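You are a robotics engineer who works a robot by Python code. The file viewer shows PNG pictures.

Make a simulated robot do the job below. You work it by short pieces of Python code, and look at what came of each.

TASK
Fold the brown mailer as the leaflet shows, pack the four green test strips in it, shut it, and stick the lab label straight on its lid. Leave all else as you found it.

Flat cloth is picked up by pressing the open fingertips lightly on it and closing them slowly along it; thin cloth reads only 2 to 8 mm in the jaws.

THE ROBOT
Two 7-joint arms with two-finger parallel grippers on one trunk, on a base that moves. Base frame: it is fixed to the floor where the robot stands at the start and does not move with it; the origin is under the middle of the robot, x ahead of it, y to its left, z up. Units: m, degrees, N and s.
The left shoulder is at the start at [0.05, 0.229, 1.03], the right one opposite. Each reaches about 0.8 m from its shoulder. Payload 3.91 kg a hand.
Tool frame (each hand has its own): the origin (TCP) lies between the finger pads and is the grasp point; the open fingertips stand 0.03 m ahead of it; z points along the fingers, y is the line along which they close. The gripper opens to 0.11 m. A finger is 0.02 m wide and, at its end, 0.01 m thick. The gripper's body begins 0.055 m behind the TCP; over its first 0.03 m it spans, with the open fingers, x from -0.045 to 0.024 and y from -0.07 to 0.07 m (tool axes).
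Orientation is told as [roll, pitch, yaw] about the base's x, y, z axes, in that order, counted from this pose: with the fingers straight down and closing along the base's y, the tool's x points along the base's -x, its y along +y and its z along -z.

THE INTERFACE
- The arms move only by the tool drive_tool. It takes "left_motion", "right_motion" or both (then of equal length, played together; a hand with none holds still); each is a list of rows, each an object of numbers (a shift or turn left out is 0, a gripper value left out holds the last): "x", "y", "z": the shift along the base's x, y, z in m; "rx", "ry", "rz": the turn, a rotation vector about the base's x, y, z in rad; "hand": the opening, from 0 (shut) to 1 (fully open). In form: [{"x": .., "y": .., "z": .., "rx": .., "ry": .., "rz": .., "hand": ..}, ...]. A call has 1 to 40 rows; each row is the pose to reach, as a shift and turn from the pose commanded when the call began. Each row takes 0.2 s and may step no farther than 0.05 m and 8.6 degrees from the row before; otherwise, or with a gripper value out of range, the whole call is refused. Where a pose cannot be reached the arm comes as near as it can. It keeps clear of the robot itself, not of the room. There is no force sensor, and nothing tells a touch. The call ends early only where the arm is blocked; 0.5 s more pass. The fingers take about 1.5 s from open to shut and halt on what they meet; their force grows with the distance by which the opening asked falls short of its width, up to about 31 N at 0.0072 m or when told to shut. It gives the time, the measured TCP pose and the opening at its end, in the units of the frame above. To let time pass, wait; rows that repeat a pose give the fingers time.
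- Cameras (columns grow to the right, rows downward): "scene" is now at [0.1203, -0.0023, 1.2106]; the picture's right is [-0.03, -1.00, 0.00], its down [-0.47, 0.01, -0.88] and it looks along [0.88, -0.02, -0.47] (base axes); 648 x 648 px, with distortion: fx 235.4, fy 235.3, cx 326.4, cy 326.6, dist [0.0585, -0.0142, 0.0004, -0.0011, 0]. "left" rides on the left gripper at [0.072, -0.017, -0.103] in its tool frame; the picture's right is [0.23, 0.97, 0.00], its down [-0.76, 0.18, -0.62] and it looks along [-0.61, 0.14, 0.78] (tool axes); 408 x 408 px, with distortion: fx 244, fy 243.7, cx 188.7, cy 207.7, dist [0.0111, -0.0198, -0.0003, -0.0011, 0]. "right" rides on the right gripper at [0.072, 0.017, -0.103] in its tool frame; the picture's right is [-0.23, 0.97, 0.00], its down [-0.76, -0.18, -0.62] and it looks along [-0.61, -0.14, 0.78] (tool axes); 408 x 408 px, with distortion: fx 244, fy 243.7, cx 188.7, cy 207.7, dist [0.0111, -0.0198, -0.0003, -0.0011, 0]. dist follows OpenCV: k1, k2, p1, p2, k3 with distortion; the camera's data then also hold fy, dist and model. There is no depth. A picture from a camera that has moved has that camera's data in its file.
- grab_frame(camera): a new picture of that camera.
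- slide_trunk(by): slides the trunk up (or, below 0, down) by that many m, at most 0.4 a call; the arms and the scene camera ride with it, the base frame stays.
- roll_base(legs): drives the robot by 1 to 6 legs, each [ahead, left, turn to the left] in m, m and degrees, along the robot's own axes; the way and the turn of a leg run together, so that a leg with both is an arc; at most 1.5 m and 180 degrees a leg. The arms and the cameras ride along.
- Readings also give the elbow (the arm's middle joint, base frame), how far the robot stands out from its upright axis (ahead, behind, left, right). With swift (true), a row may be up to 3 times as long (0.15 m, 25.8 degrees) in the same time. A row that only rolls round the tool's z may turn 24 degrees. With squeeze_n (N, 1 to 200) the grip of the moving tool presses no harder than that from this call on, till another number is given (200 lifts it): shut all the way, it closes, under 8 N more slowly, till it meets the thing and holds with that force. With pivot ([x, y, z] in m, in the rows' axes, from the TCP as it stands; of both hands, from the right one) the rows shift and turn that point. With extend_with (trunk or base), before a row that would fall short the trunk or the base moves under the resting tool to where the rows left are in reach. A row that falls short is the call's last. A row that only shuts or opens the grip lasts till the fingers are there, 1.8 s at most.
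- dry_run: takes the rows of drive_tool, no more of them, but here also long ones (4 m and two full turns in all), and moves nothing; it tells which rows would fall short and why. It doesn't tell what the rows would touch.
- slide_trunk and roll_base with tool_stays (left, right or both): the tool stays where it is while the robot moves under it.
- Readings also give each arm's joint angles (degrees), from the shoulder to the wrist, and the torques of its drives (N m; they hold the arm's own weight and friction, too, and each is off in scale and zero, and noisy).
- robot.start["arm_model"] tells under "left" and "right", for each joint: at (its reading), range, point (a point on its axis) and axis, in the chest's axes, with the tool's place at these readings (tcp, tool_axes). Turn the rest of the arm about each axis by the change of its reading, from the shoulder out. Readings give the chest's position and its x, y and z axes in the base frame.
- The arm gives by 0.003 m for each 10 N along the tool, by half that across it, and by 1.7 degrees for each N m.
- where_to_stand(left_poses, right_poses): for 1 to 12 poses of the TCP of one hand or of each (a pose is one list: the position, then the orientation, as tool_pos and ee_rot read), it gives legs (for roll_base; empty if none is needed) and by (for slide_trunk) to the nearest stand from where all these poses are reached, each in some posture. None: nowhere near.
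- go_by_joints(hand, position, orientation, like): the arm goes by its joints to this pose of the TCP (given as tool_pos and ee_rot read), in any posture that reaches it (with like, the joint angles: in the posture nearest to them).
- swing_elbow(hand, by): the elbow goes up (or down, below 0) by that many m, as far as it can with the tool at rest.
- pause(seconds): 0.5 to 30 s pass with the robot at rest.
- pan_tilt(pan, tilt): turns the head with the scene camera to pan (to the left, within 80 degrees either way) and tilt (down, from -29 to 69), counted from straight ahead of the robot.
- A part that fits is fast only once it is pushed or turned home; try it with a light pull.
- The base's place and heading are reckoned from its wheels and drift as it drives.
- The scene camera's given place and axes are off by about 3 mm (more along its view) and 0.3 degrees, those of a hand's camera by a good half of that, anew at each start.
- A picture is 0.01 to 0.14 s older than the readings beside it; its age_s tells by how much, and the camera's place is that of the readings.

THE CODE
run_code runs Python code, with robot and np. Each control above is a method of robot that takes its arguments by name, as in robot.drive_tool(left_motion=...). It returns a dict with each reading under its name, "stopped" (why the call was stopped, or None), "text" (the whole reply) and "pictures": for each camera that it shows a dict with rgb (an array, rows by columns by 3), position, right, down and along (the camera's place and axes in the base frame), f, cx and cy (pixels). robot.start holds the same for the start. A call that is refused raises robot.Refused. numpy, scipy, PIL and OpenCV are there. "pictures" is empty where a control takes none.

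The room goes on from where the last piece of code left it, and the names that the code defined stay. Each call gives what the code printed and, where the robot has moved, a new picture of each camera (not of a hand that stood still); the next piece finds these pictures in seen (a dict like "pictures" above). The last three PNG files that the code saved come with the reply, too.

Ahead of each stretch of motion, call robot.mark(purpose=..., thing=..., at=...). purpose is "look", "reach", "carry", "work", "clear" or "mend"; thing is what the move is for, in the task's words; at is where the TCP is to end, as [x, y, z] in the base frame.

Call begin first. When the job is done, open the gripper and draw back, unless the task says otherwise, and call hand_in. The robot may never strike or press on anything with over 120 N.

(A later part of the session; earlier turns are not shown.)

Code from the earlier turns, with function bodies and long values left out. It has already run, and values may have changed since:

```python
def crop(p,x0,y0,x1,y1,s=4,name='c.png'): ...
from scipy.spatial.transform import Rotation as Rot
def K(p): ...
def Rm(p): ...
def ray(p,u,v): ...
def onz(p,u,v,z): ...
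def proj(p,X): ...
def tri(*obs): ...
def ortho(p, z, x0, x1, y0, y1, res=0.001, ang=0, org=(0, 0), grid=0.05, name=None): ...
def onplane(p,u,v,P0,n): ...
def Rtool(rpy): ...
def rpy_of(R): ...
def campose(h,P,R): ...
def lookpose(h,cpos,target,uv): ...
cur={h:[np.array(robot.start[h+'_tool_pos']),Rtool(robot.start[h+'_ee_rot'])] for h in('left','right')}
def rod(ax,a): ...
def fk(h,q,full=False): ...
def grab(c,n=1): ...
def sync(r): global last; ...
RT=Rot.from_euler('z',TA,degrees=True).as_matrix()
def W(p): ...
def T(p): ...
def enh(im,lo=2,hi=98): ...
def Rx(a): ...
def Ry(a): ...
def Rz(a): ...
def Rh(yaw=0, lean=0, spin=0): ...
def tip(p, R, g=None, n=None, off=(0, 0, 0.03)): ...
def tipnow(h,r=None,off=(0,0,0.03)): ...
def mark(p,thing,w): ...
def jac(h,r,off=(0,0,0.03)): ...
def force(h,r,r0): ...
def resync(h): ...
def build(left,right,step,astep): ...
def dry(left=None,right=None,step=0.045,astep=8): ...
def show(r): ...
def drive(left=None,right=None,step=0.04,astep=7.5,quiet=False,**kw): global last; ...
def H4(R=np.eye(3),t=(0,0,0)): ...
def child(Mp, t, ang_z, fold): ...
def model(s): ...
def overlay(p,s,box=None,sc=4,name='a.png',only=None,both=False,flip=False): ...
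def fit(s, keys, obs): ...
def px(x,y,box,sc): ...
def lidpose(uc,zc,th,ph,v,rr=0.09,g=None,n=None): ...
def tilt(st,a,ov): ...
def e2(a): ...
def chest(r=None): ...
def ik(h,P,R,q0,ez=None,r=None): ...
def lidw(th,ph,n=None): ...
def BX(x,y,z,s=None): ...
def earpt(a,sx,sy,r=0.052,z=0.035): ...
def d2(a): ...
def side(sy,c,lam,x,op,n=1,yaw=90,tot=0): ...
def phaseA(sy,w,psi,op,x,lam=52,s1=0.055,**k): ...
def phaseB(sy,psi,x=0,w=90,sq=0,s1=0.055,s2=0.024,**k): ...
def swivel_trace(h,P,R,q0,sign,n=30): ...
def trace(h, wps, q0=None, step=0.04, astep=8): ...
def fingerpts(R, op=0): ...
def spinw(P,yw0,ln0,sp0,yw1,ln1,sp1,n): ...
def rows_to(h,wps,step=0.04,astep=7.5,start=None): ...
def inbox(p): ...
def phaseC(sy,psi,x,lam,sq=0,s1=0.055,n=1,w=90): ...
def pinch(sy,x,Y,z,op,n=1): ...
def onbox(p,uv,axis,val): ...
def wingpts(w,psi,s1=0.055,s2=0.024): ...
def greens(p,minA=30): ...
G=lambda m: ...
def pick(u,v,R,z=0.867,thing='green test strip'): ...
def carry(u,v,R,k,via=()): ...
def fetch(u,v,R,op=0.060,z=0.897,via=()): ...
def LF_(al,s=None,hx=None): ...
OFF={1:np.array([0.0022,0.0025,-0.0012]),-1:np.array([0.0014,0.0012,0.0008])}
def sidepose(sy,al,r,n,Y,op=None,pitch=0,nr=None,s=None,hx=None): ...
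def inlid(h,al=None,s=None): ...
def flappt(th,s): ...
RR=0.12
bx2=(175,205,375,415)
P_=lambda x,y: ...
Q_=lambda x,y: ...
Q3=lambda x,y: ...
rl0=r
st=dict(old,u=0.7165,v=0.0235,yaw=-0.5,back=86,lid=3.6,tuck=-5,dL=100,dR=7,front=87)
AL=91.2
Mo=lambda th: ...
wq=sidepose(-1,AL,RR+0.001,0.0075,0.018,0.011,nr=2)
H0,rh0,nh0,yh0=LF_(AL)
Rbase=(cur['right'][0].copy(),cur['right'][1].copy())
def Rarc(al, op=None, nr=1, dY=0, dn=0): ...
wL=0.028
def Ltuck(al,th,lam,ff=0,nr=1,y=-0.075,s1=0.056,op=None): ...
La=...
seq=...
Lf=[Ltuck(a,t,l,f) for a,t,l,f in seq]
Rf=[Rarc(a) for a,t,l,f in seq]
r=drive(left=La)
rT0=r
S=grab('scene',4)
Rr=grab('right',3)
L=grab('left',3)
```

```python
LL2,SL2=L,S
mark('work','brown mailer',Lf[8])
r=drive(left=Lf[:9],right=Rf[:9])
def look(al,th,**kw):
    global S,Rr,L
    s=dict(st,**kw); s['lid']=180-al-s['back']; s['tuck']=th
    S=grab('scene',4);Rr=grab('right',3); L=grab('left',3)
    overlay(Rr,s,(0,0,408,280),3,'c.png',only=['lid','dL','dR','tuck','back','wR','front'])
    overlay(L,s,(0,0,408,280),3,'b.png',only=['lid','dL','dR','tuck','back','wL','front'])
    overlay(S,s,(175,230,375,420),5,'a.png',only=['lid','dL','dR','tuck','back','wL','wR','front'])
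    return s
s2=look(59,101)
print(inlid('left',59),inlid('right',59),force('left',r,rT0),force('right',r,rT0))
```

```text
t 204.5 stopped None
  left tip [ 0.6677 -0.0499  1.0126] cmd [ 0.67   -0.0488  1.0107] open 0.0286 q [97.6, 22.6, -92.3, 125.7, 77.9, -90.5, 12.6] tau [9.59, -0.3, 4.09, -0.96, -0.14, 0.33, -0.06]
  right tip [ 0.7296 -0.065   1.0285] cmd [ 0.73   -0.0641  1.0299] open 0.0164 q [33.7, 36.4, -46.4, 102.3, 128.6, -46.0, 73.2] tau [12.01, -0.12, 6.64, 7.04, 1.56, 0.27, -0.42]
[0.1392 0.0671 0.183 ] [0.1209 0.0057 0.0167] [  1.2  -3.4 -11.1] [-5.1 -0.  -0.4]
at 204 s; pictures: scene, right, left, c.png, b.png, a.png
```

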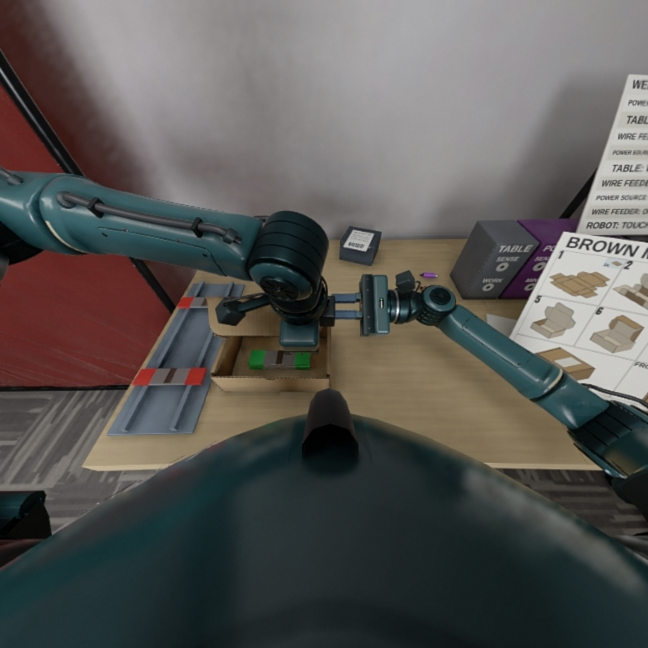

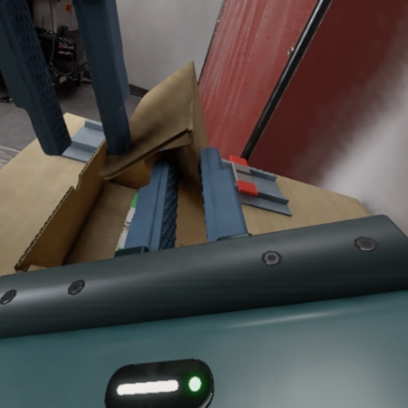

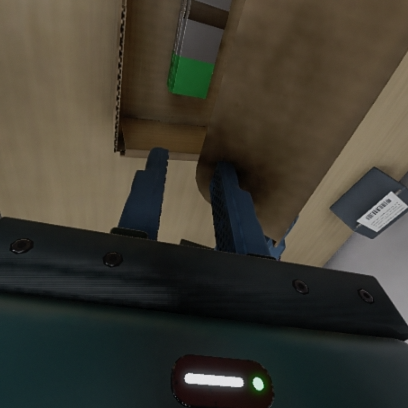

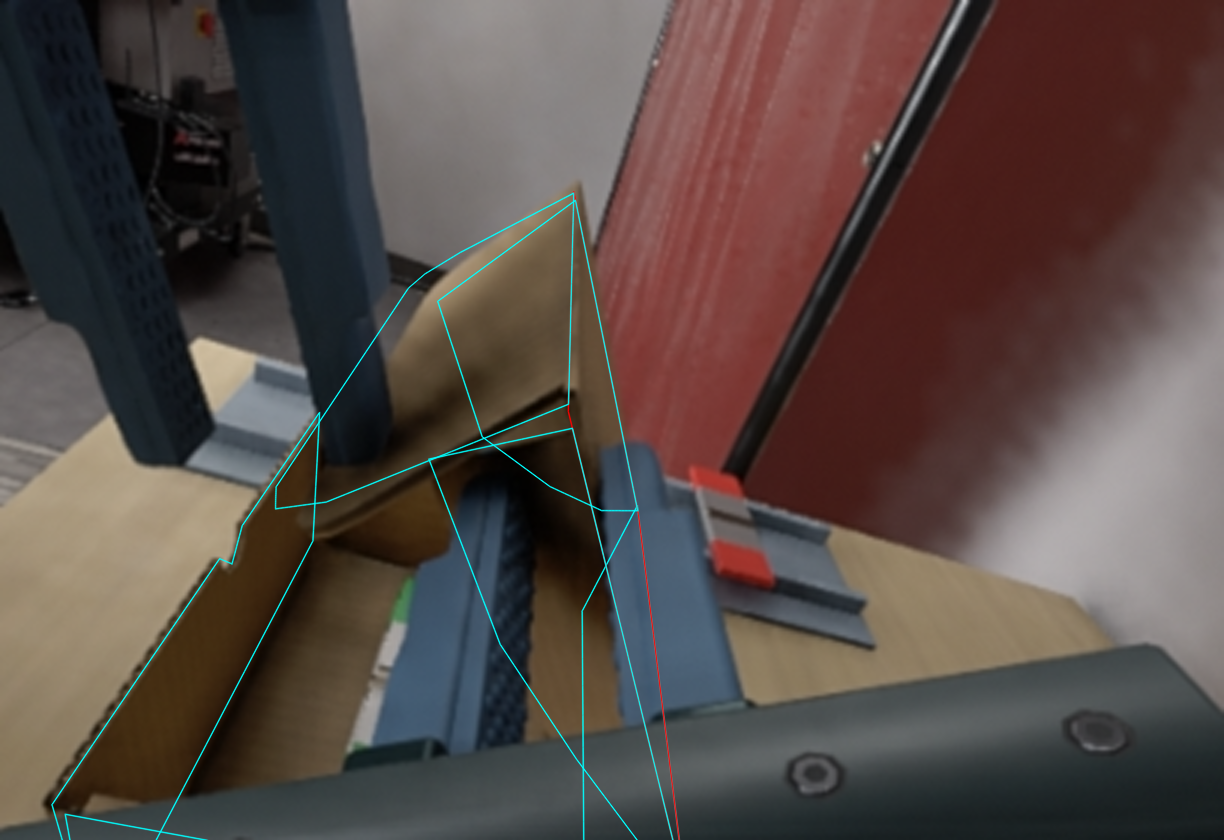

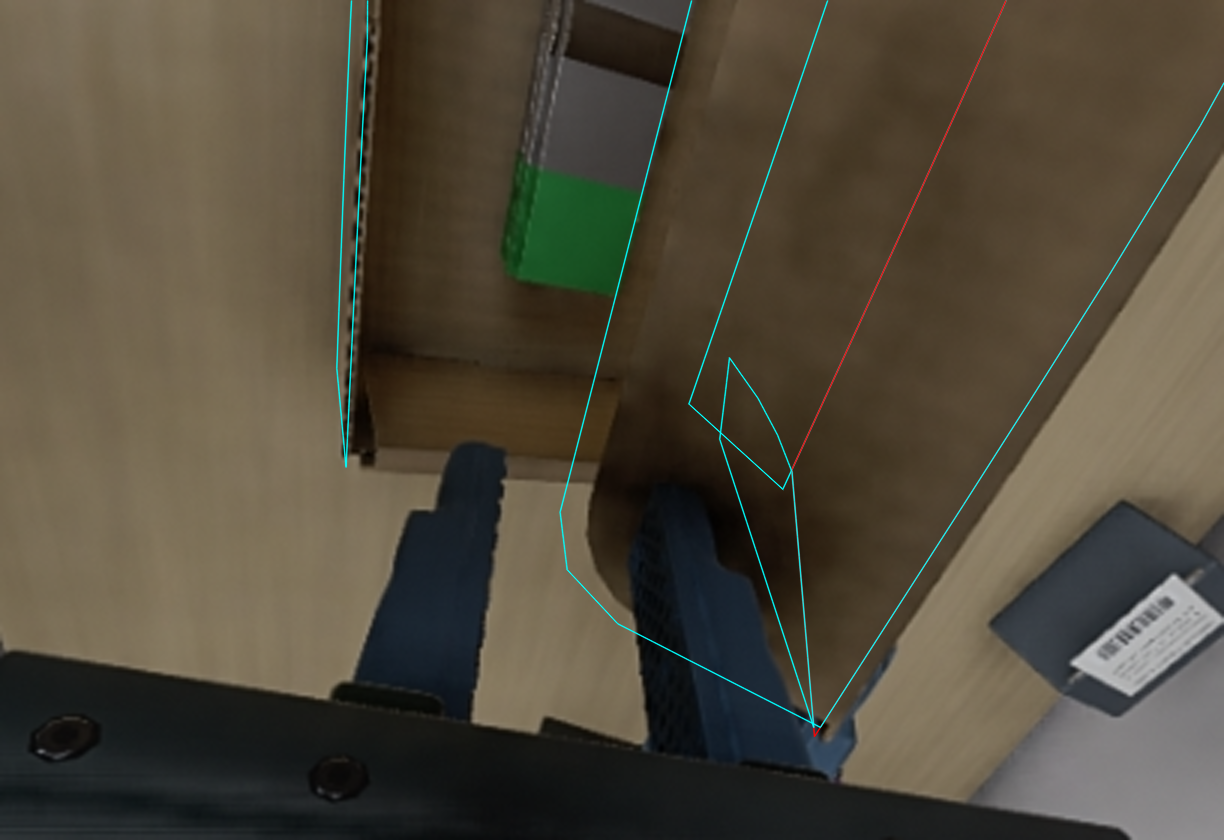

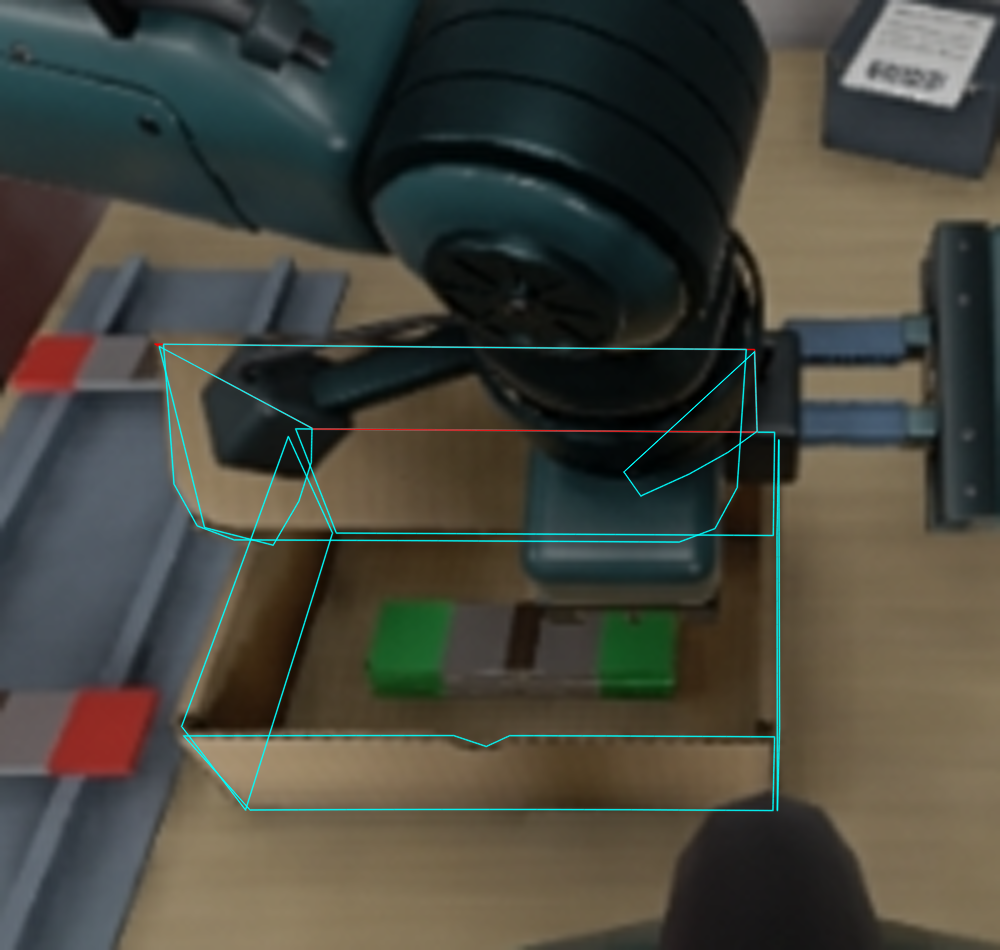

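```python
seq=[(52,102,20,.004),(45,102,21,.004),(38,102,22,.004),(32,102,22,.004)]
Lf=[Ltuck(a,t,l,f) for a,t,l,f in seq]; Rf=[Rarc(a) for a,t,l,f in seq]
mark('work','brown mailer',Lf[-1])
r=drive(left=Lf,right=Rf)
s2=look(32.5,103)
print(inlid('left',32),inlid('right',32),force('left',r,rT0),force('right',r,rT0))
```

```text
t 205.7 stopped None
  left tip [ 0.6347 -0.0501  0.9516] cmd [ 0.6388 -0.0484  0.9513] open 0.0282 q [92.1, 19.2, -101.8, 132.5, 63.4, -89.6, 24.7] tau [10.34, 0.37, 4.26, -0.51, -0.48, -0.08, -0.02]
  right tip [ 0.69   -0.0649  0.9883] cmd [ 0.691  -0.0635  0.9885] open 0.0164 q [22.2, 35.9, -42.3, 106.4, 123.6, -46.1, 42.7] tau [10.46, 0.06, 5.12, 6.01, 1.21, 0.19, -0.43]
[0.1502 0.0659 0.1838] [0.1226 0.0053 0.0163] [-0.7 -1.  -8.3] [-5.3  2.1 -3.7]
at 206 s; pictures: scene, right, left, c.png, b.png, a.png
```

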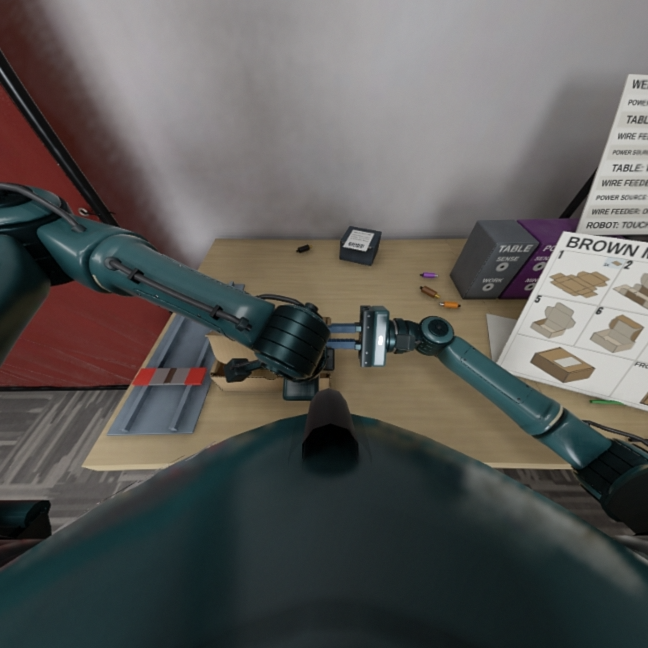

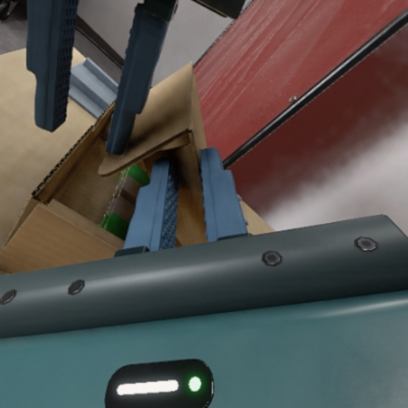

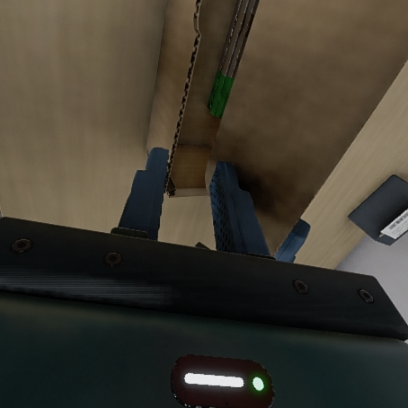

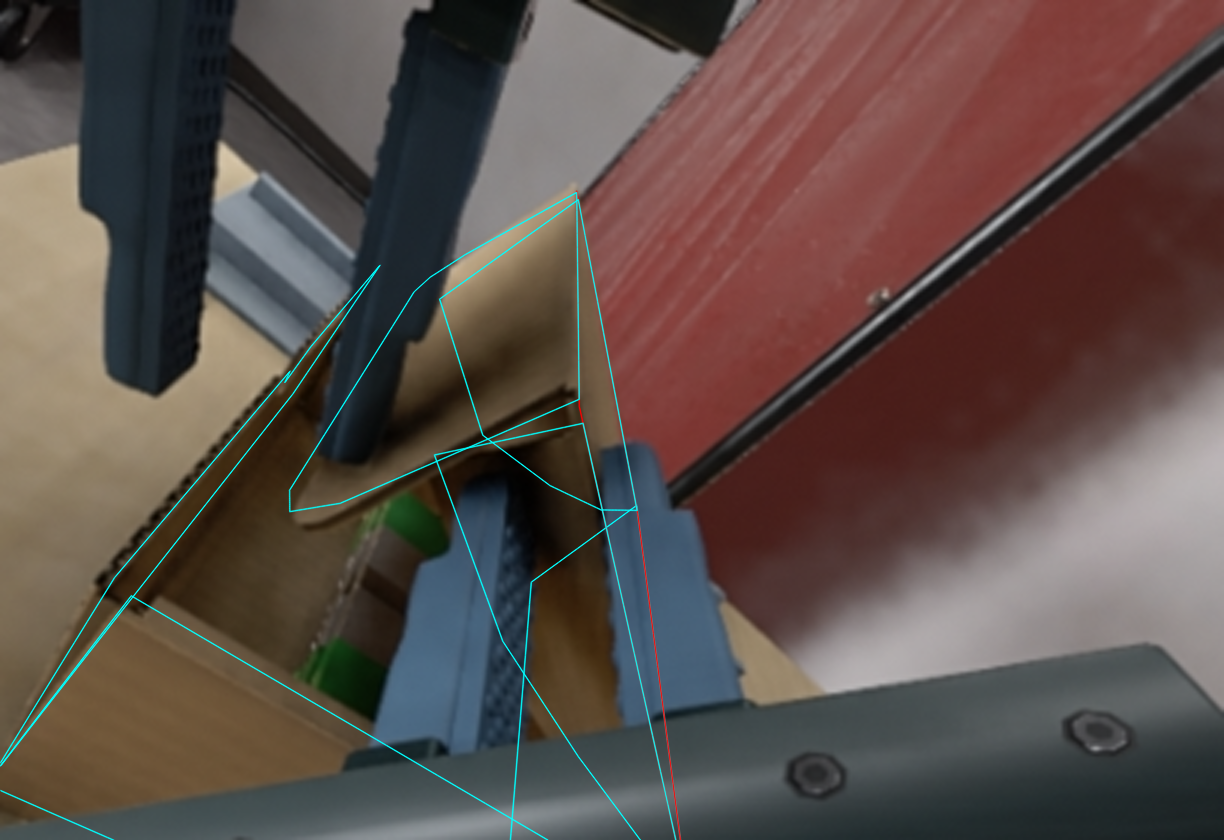

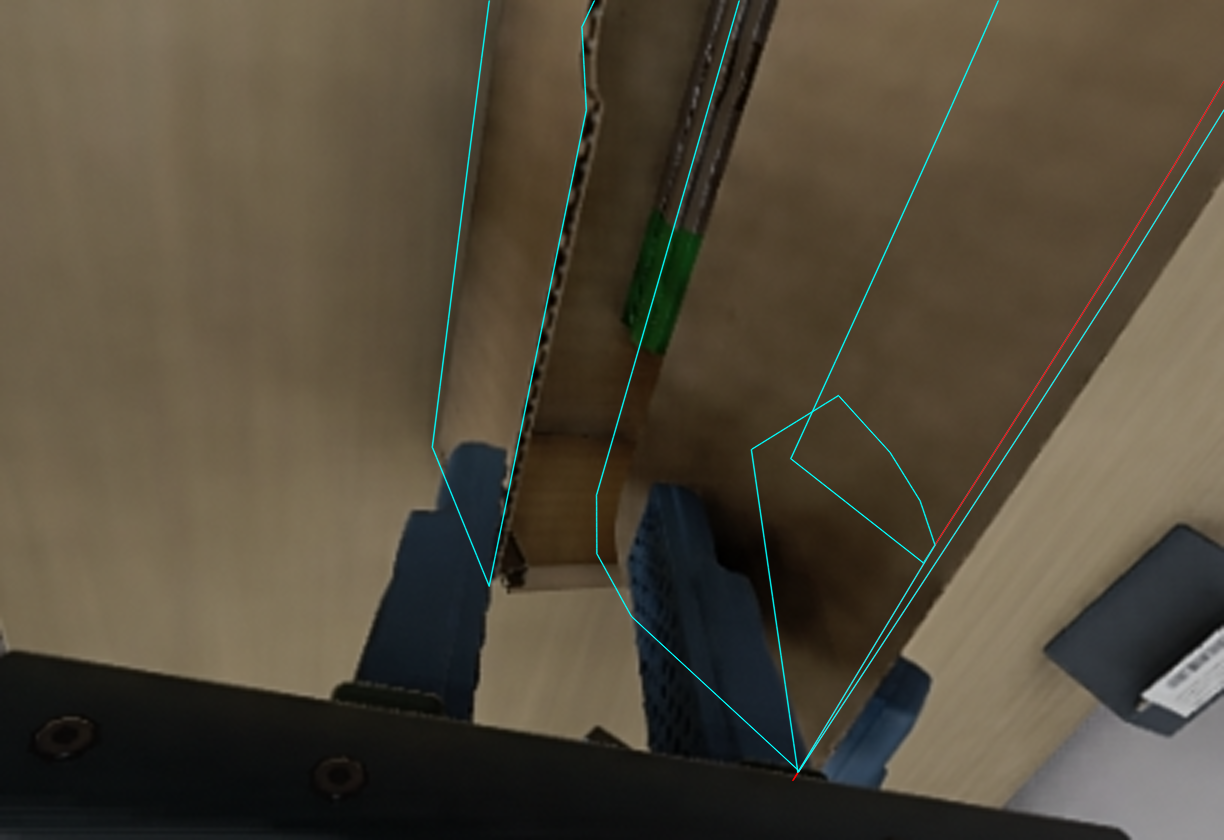

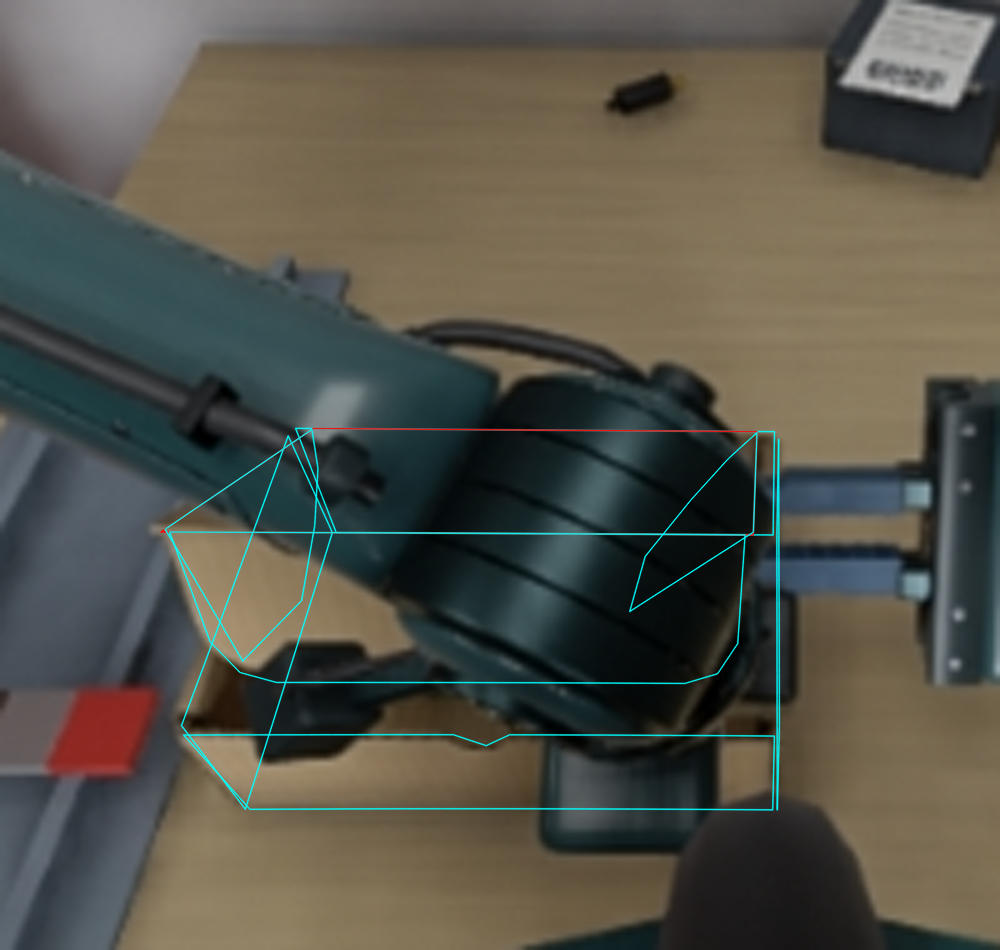

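```python
seq=[(26,102,22,.003),(20,102,22,.002)]
Lf=[Ltuck(a,t,l,f,nr=2) for a,t,l,f in seq]; Rf=[Rarc(a,nr=2) for a,t,l,f in seq]
mark('work','brown mailer',Lf[-1])
r=drive(left=Lf,right=Rf)
s2=look(20.5,103)
print(inlid('left',20),inlid('right',20),force('left',r,rT0),force('right',r,rT0))
```

```text
t 207.1 stopped None
  left tip [ 0.6311 -0.0495  0.9231] cmd [ 0.6329 -0.0483  0.922 ] open 0.028 q [88.6, 18.4, -105.7, 131.8, 57.8, -88.6, 26.4] tau [10.49, 0.33, 4.24, -0.08, -0.64, -0.19, 0.02]
  right tip [ 0.6808 -0.064   0.9649] cmd [ 0.6807 -0.0634  0.9651] open 0.016 q [17.5, 34.2, -40.2, 105.4, 121.4, -47.9, 28.5] tau [8.36, 0.02, 4.11, 8.07, 1.33, -0.4, -0.55]
[0.1542 0.0611 0.1832] [0.1217 0.0048 0.0171] [-2.  -0.4 -6.8] [-12.1  -0.2  -2.4]
at 207 s; pictures: scene, right, left, c.png, b.png, a.png
```

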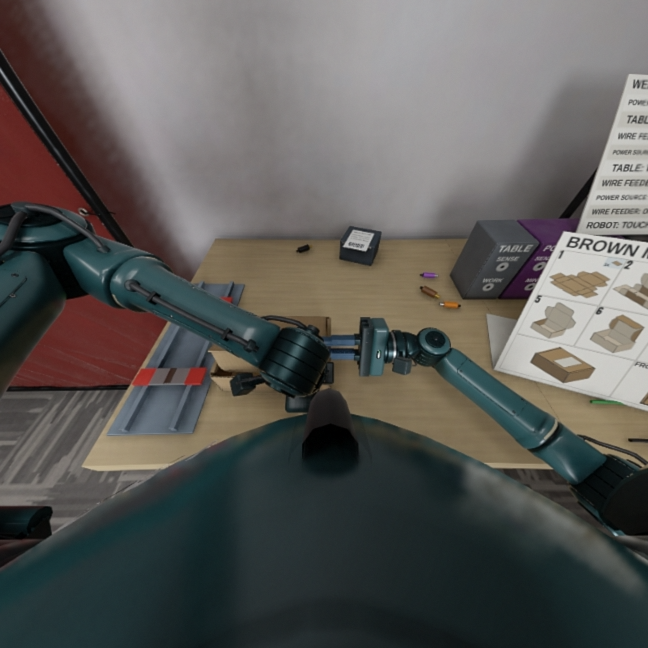

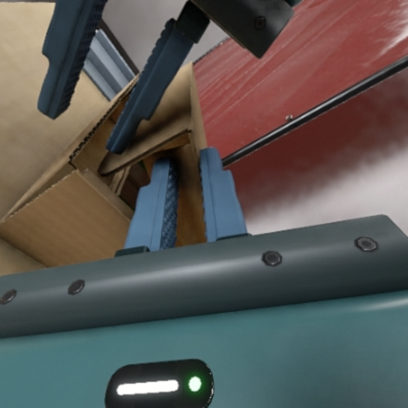

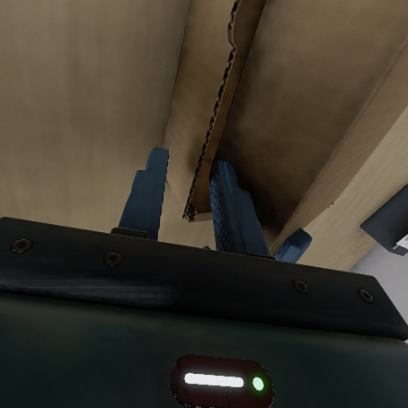

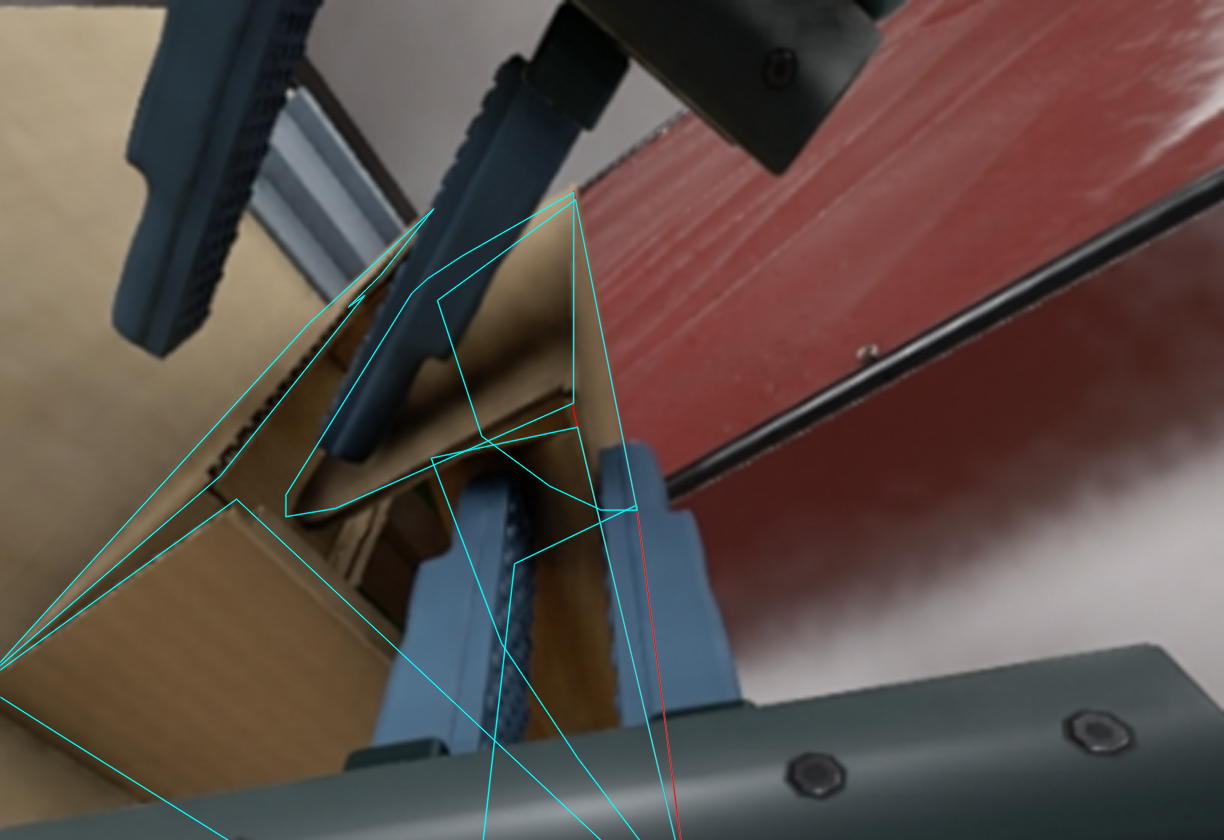

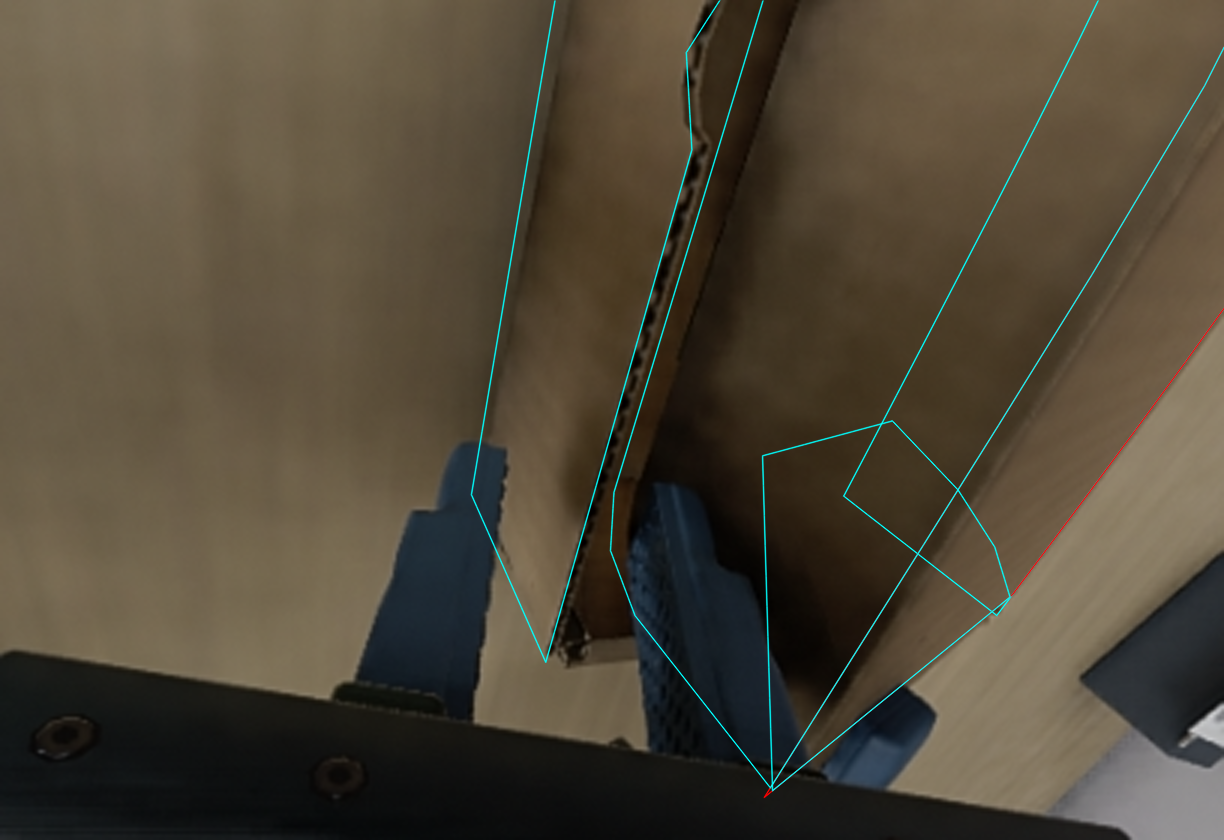

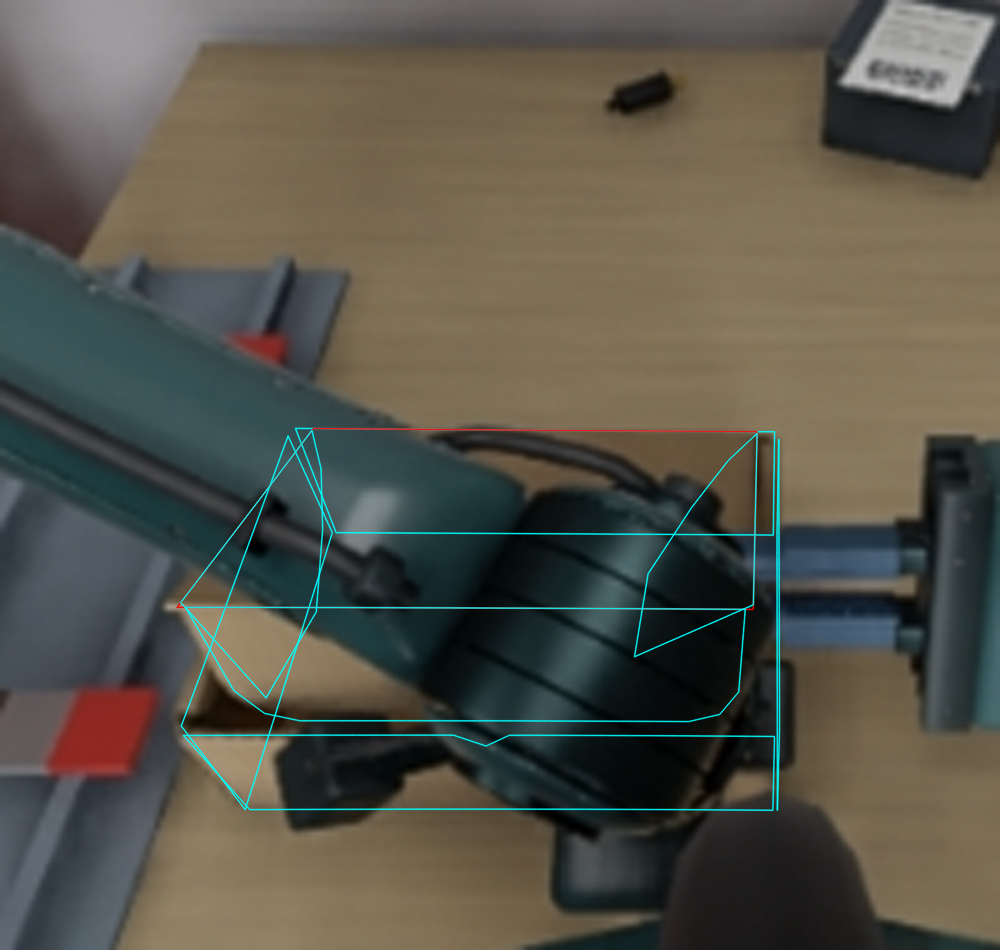

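```python
def Lpress(al,n,r=0.133,y=-0.04,lam=0,op=None,nr=1):
    H,rh,nh,yh=LF_(al); Rb=Rz(st['yaw']); l=np.radians(lam); c=Rb@np.array([np.cos(l),0,np.sin(l)])
    # near corner of the shut fingertips at (r, n) on the lid
    p=H+r*rh+(n-0.0013)*nh+y*yh+0.008*c
    return tip(p+OFF[1]*np.array([1,0,1]),Rb@Ry(-lam)@Rh(-90,0),None if op is None else G(op),nr)
A1_=18.5
Lf=[Ltuck(19,98,22,0,s1=0.050),Ltuck(A1_,91,22,-0.002,s1=0.040,nr=2),Ltuck(A1_,88,20,-0.008,s1=0.022,nr=1,y=-0.07,op=0.02),
    Lpress(A1_,-0.014,r=0.172,y=-0.06,lam=13,op=0.008),Lpress(A1_,-0.014,r=0.142,y=-0.045,lam=6,op=0.0),Lpress(A1_,-0.005,lam=2,op=0.0),Lpress(A1_,0.001,lam=0,op=0.0)]
Rf=[Rarc(19),Rarc(A1_)]
for w in Lf: print(np.round(T(w[0]+w[1]@np.array([0,0,0.03])),4))
mark('work','brown mailer',Lf[-1])
r=drive(left=Lf,right=Rf+[Rarc(A1_,nr=6)])
s2=look(19,90)
print(inlid('left',A1_),inlid('right',A1_),force('left',r,rT0))
```

```text
[ 0.6288 -0.0483  0.9262]
[ 0.625  -0.0482  0.9364]
[ 0.624  -0.0432  0.9568]
[ 0.6489 -0.0335  0.9975]
[ 0.6777 -0.0189  0.987 ]
[ 0.6835 -0.014   0.9751]
[ 0.6816 -0.014   0.9691]
t 209.3 stopped None
  left tip [ 0.6791 -0.0171  0.9719] cmd [ 0.6816 -0.014   0.9691] open 0.0002 q [91.4, 29.3, -93.1, 113.9, 90.4, -87.1, -6.2] tau [10.75, 0.19, 4.08, 0.03, -0.34, 0.23, 0.06]
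  right tip [ 0.6771 -0.0653  0.96  ] cmd [ 0.6797 -0.0634  0.9621] open 0.0157 q [16.9, 34.0, -40.0, 105.3, 121.1, -48.2, 26.5] tau [9.14, -0.22, 4.14, 7.05, 1.44, -0.16, -0.36]
[ 0.1262 -0.0043  0.1501] [0.1236 0.0075 0.0157] [-1.7 -0.8 -7. ]
at 209 s; pictures: scene, right, left, c.png, b.png, a.png
```

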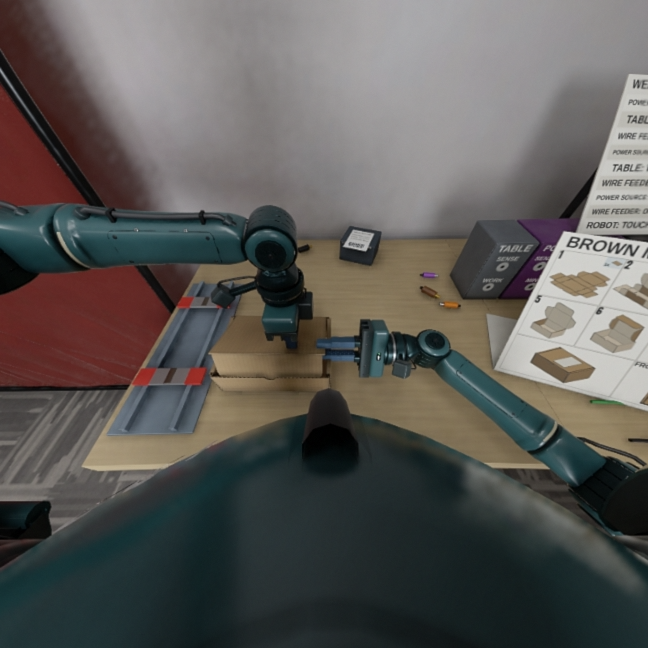

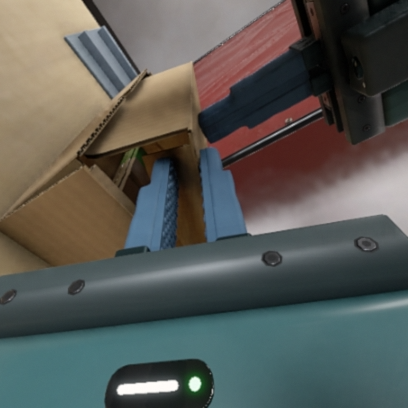

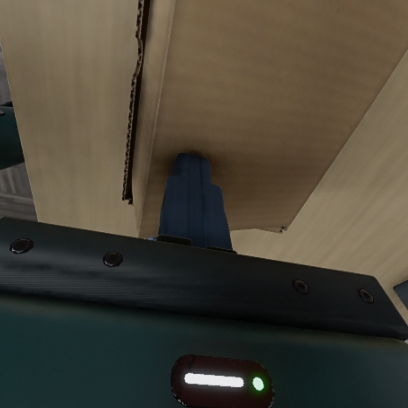

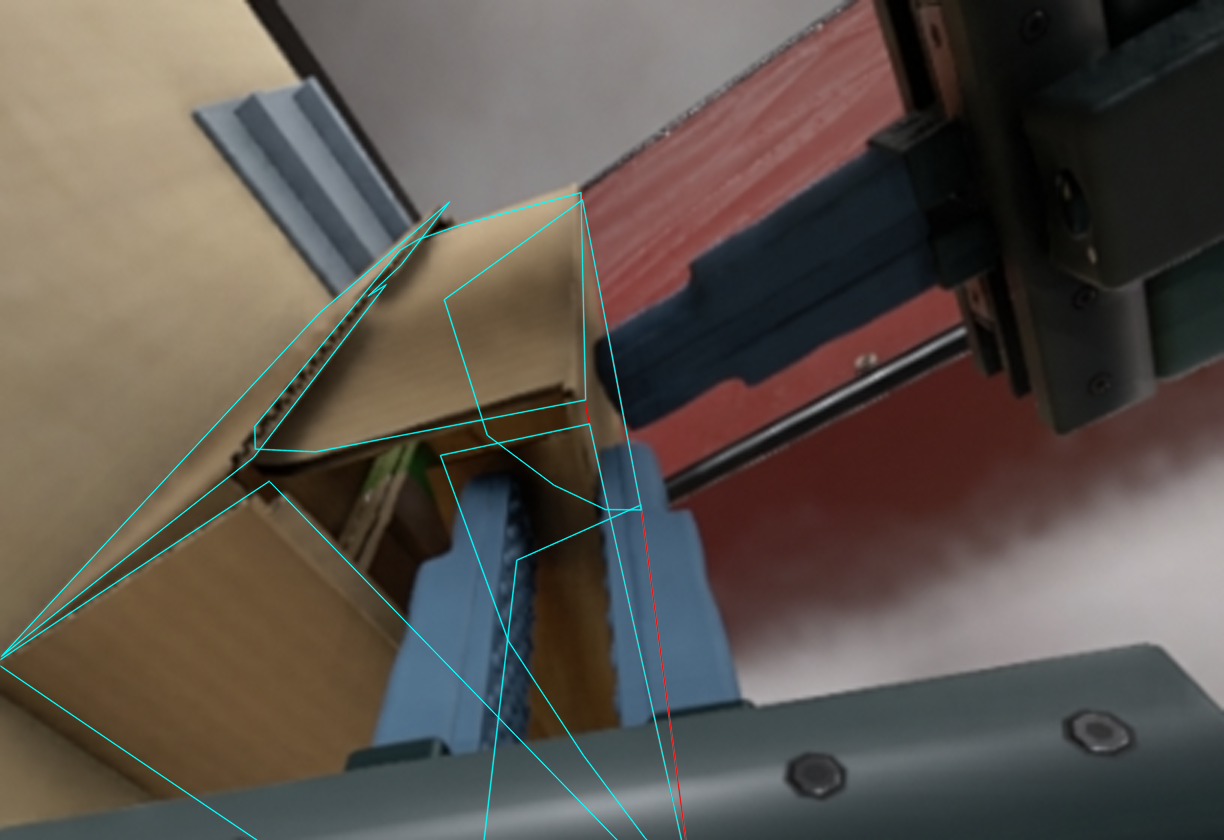

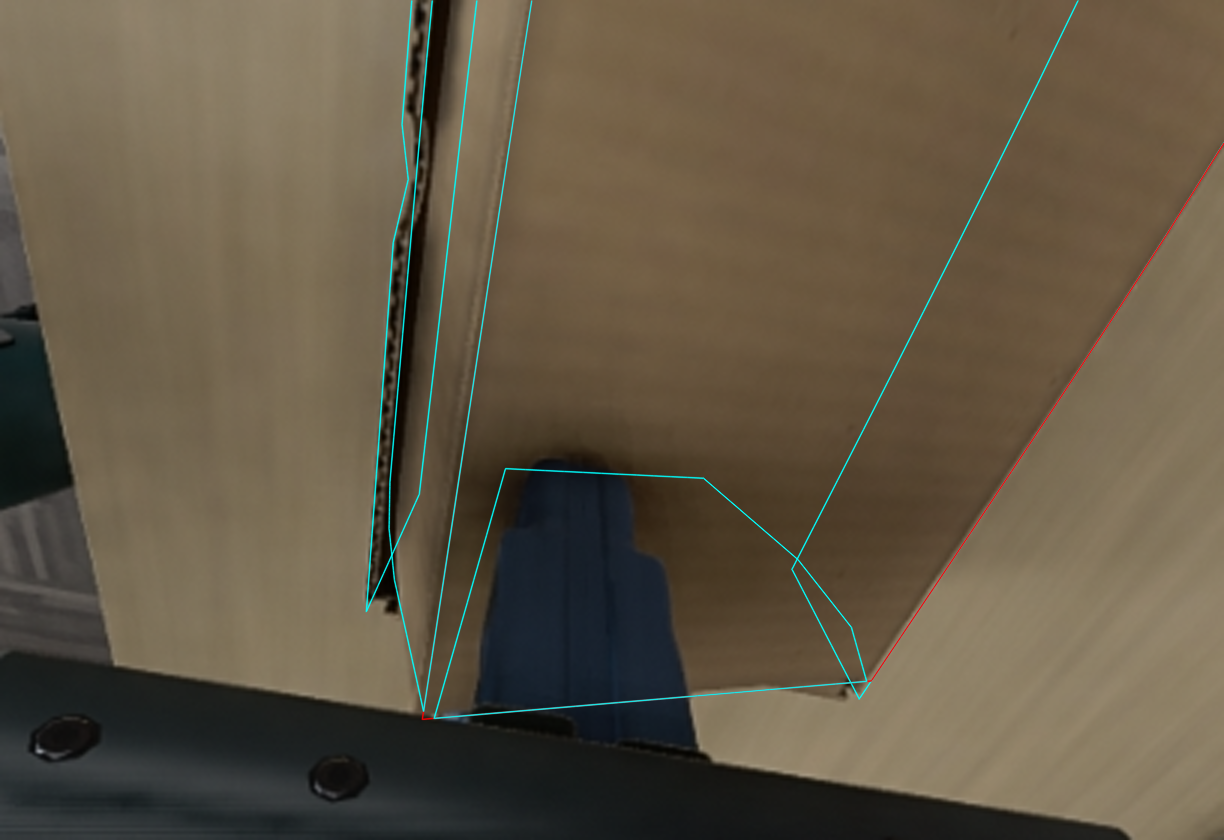

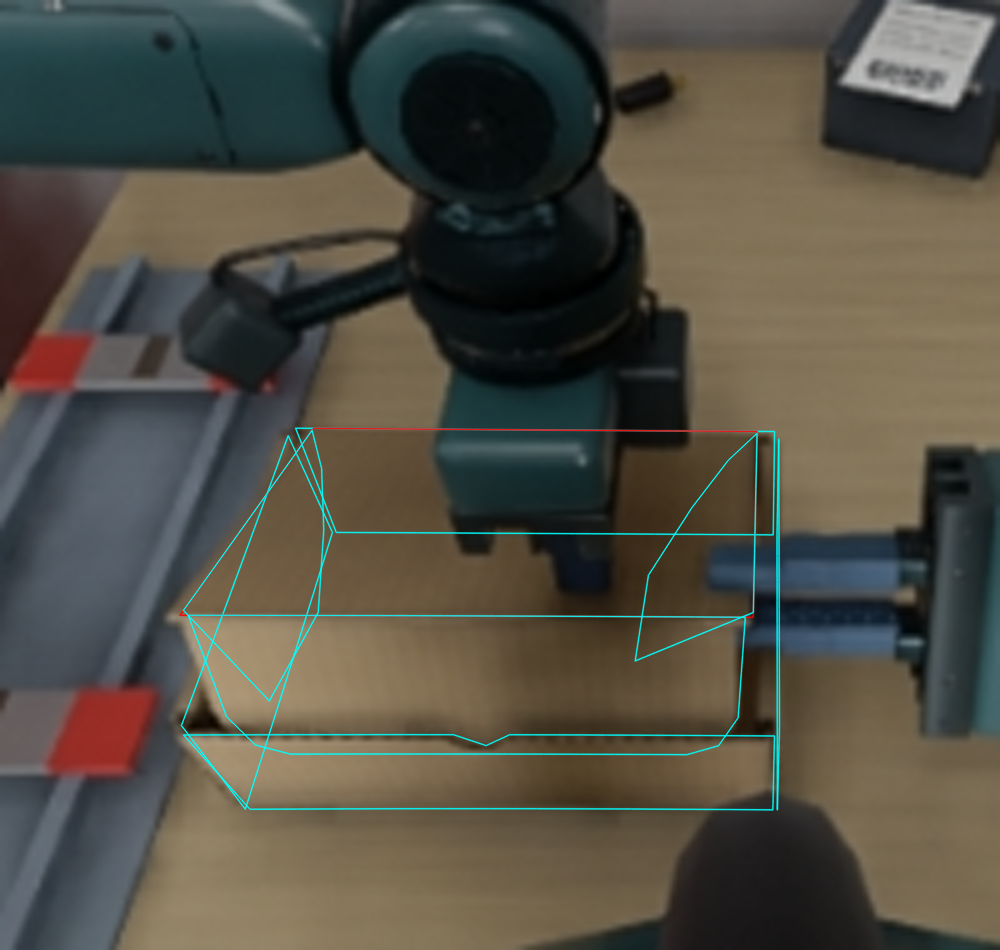

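```python
Rf=[(None,None,G(0.022),1),Rarc(A1_,nr=2,dY=-0.016,dn=-0.002),Rarc(A1_,nr=2,dY=-0.06,dn=-0.004)]
mark('clear','brown mailer',Rf[-1])
r=drive(right=Rf,quiet=True); print(inlid('left',A1_),r['right_opening'])
Lf=[Lpress(a,0.002) for a in (15,11,7.5,4.5,2,0)]
mark('work','brown mailer',Lf[-1])
r=drive(left=Lf)
s2=look(0,88,dR=100)
print(inlid('left',0),force('left',r,rT0))
```

```text
[ 0.1241 -0.0023  0.1495] 0.0216
t 212.7 stopped None
  left tip [ 0.6727 -0.017   0.9275] cmd [ 0.6747 -0.0139  0.9259] open 0.0002 q [88.4, 29.2, -98.4, 114.8, 84.8, -82.1, -4.6] tau [11.62, -0.01, 4.98, 0.48, -0.01, -0.1, 0.05]
  right tip [ 0.6778 -0.1231  0.9651] cmd [ 0.6802 -0.1234  0.9659] open 0.0216 q [13.2, 40.6, -33.2, 105.4, 128.9, -54.5, 21.6] tau [7.28, 3.15, 4.38, 5.48, 0.85, -0.14, -0.18]
[0.1247 0.0003 0.1501] [-3.5 -0.3 -2.7]
at 213 s; pictures: scene, right, left, c.png, b.png, a.png
```

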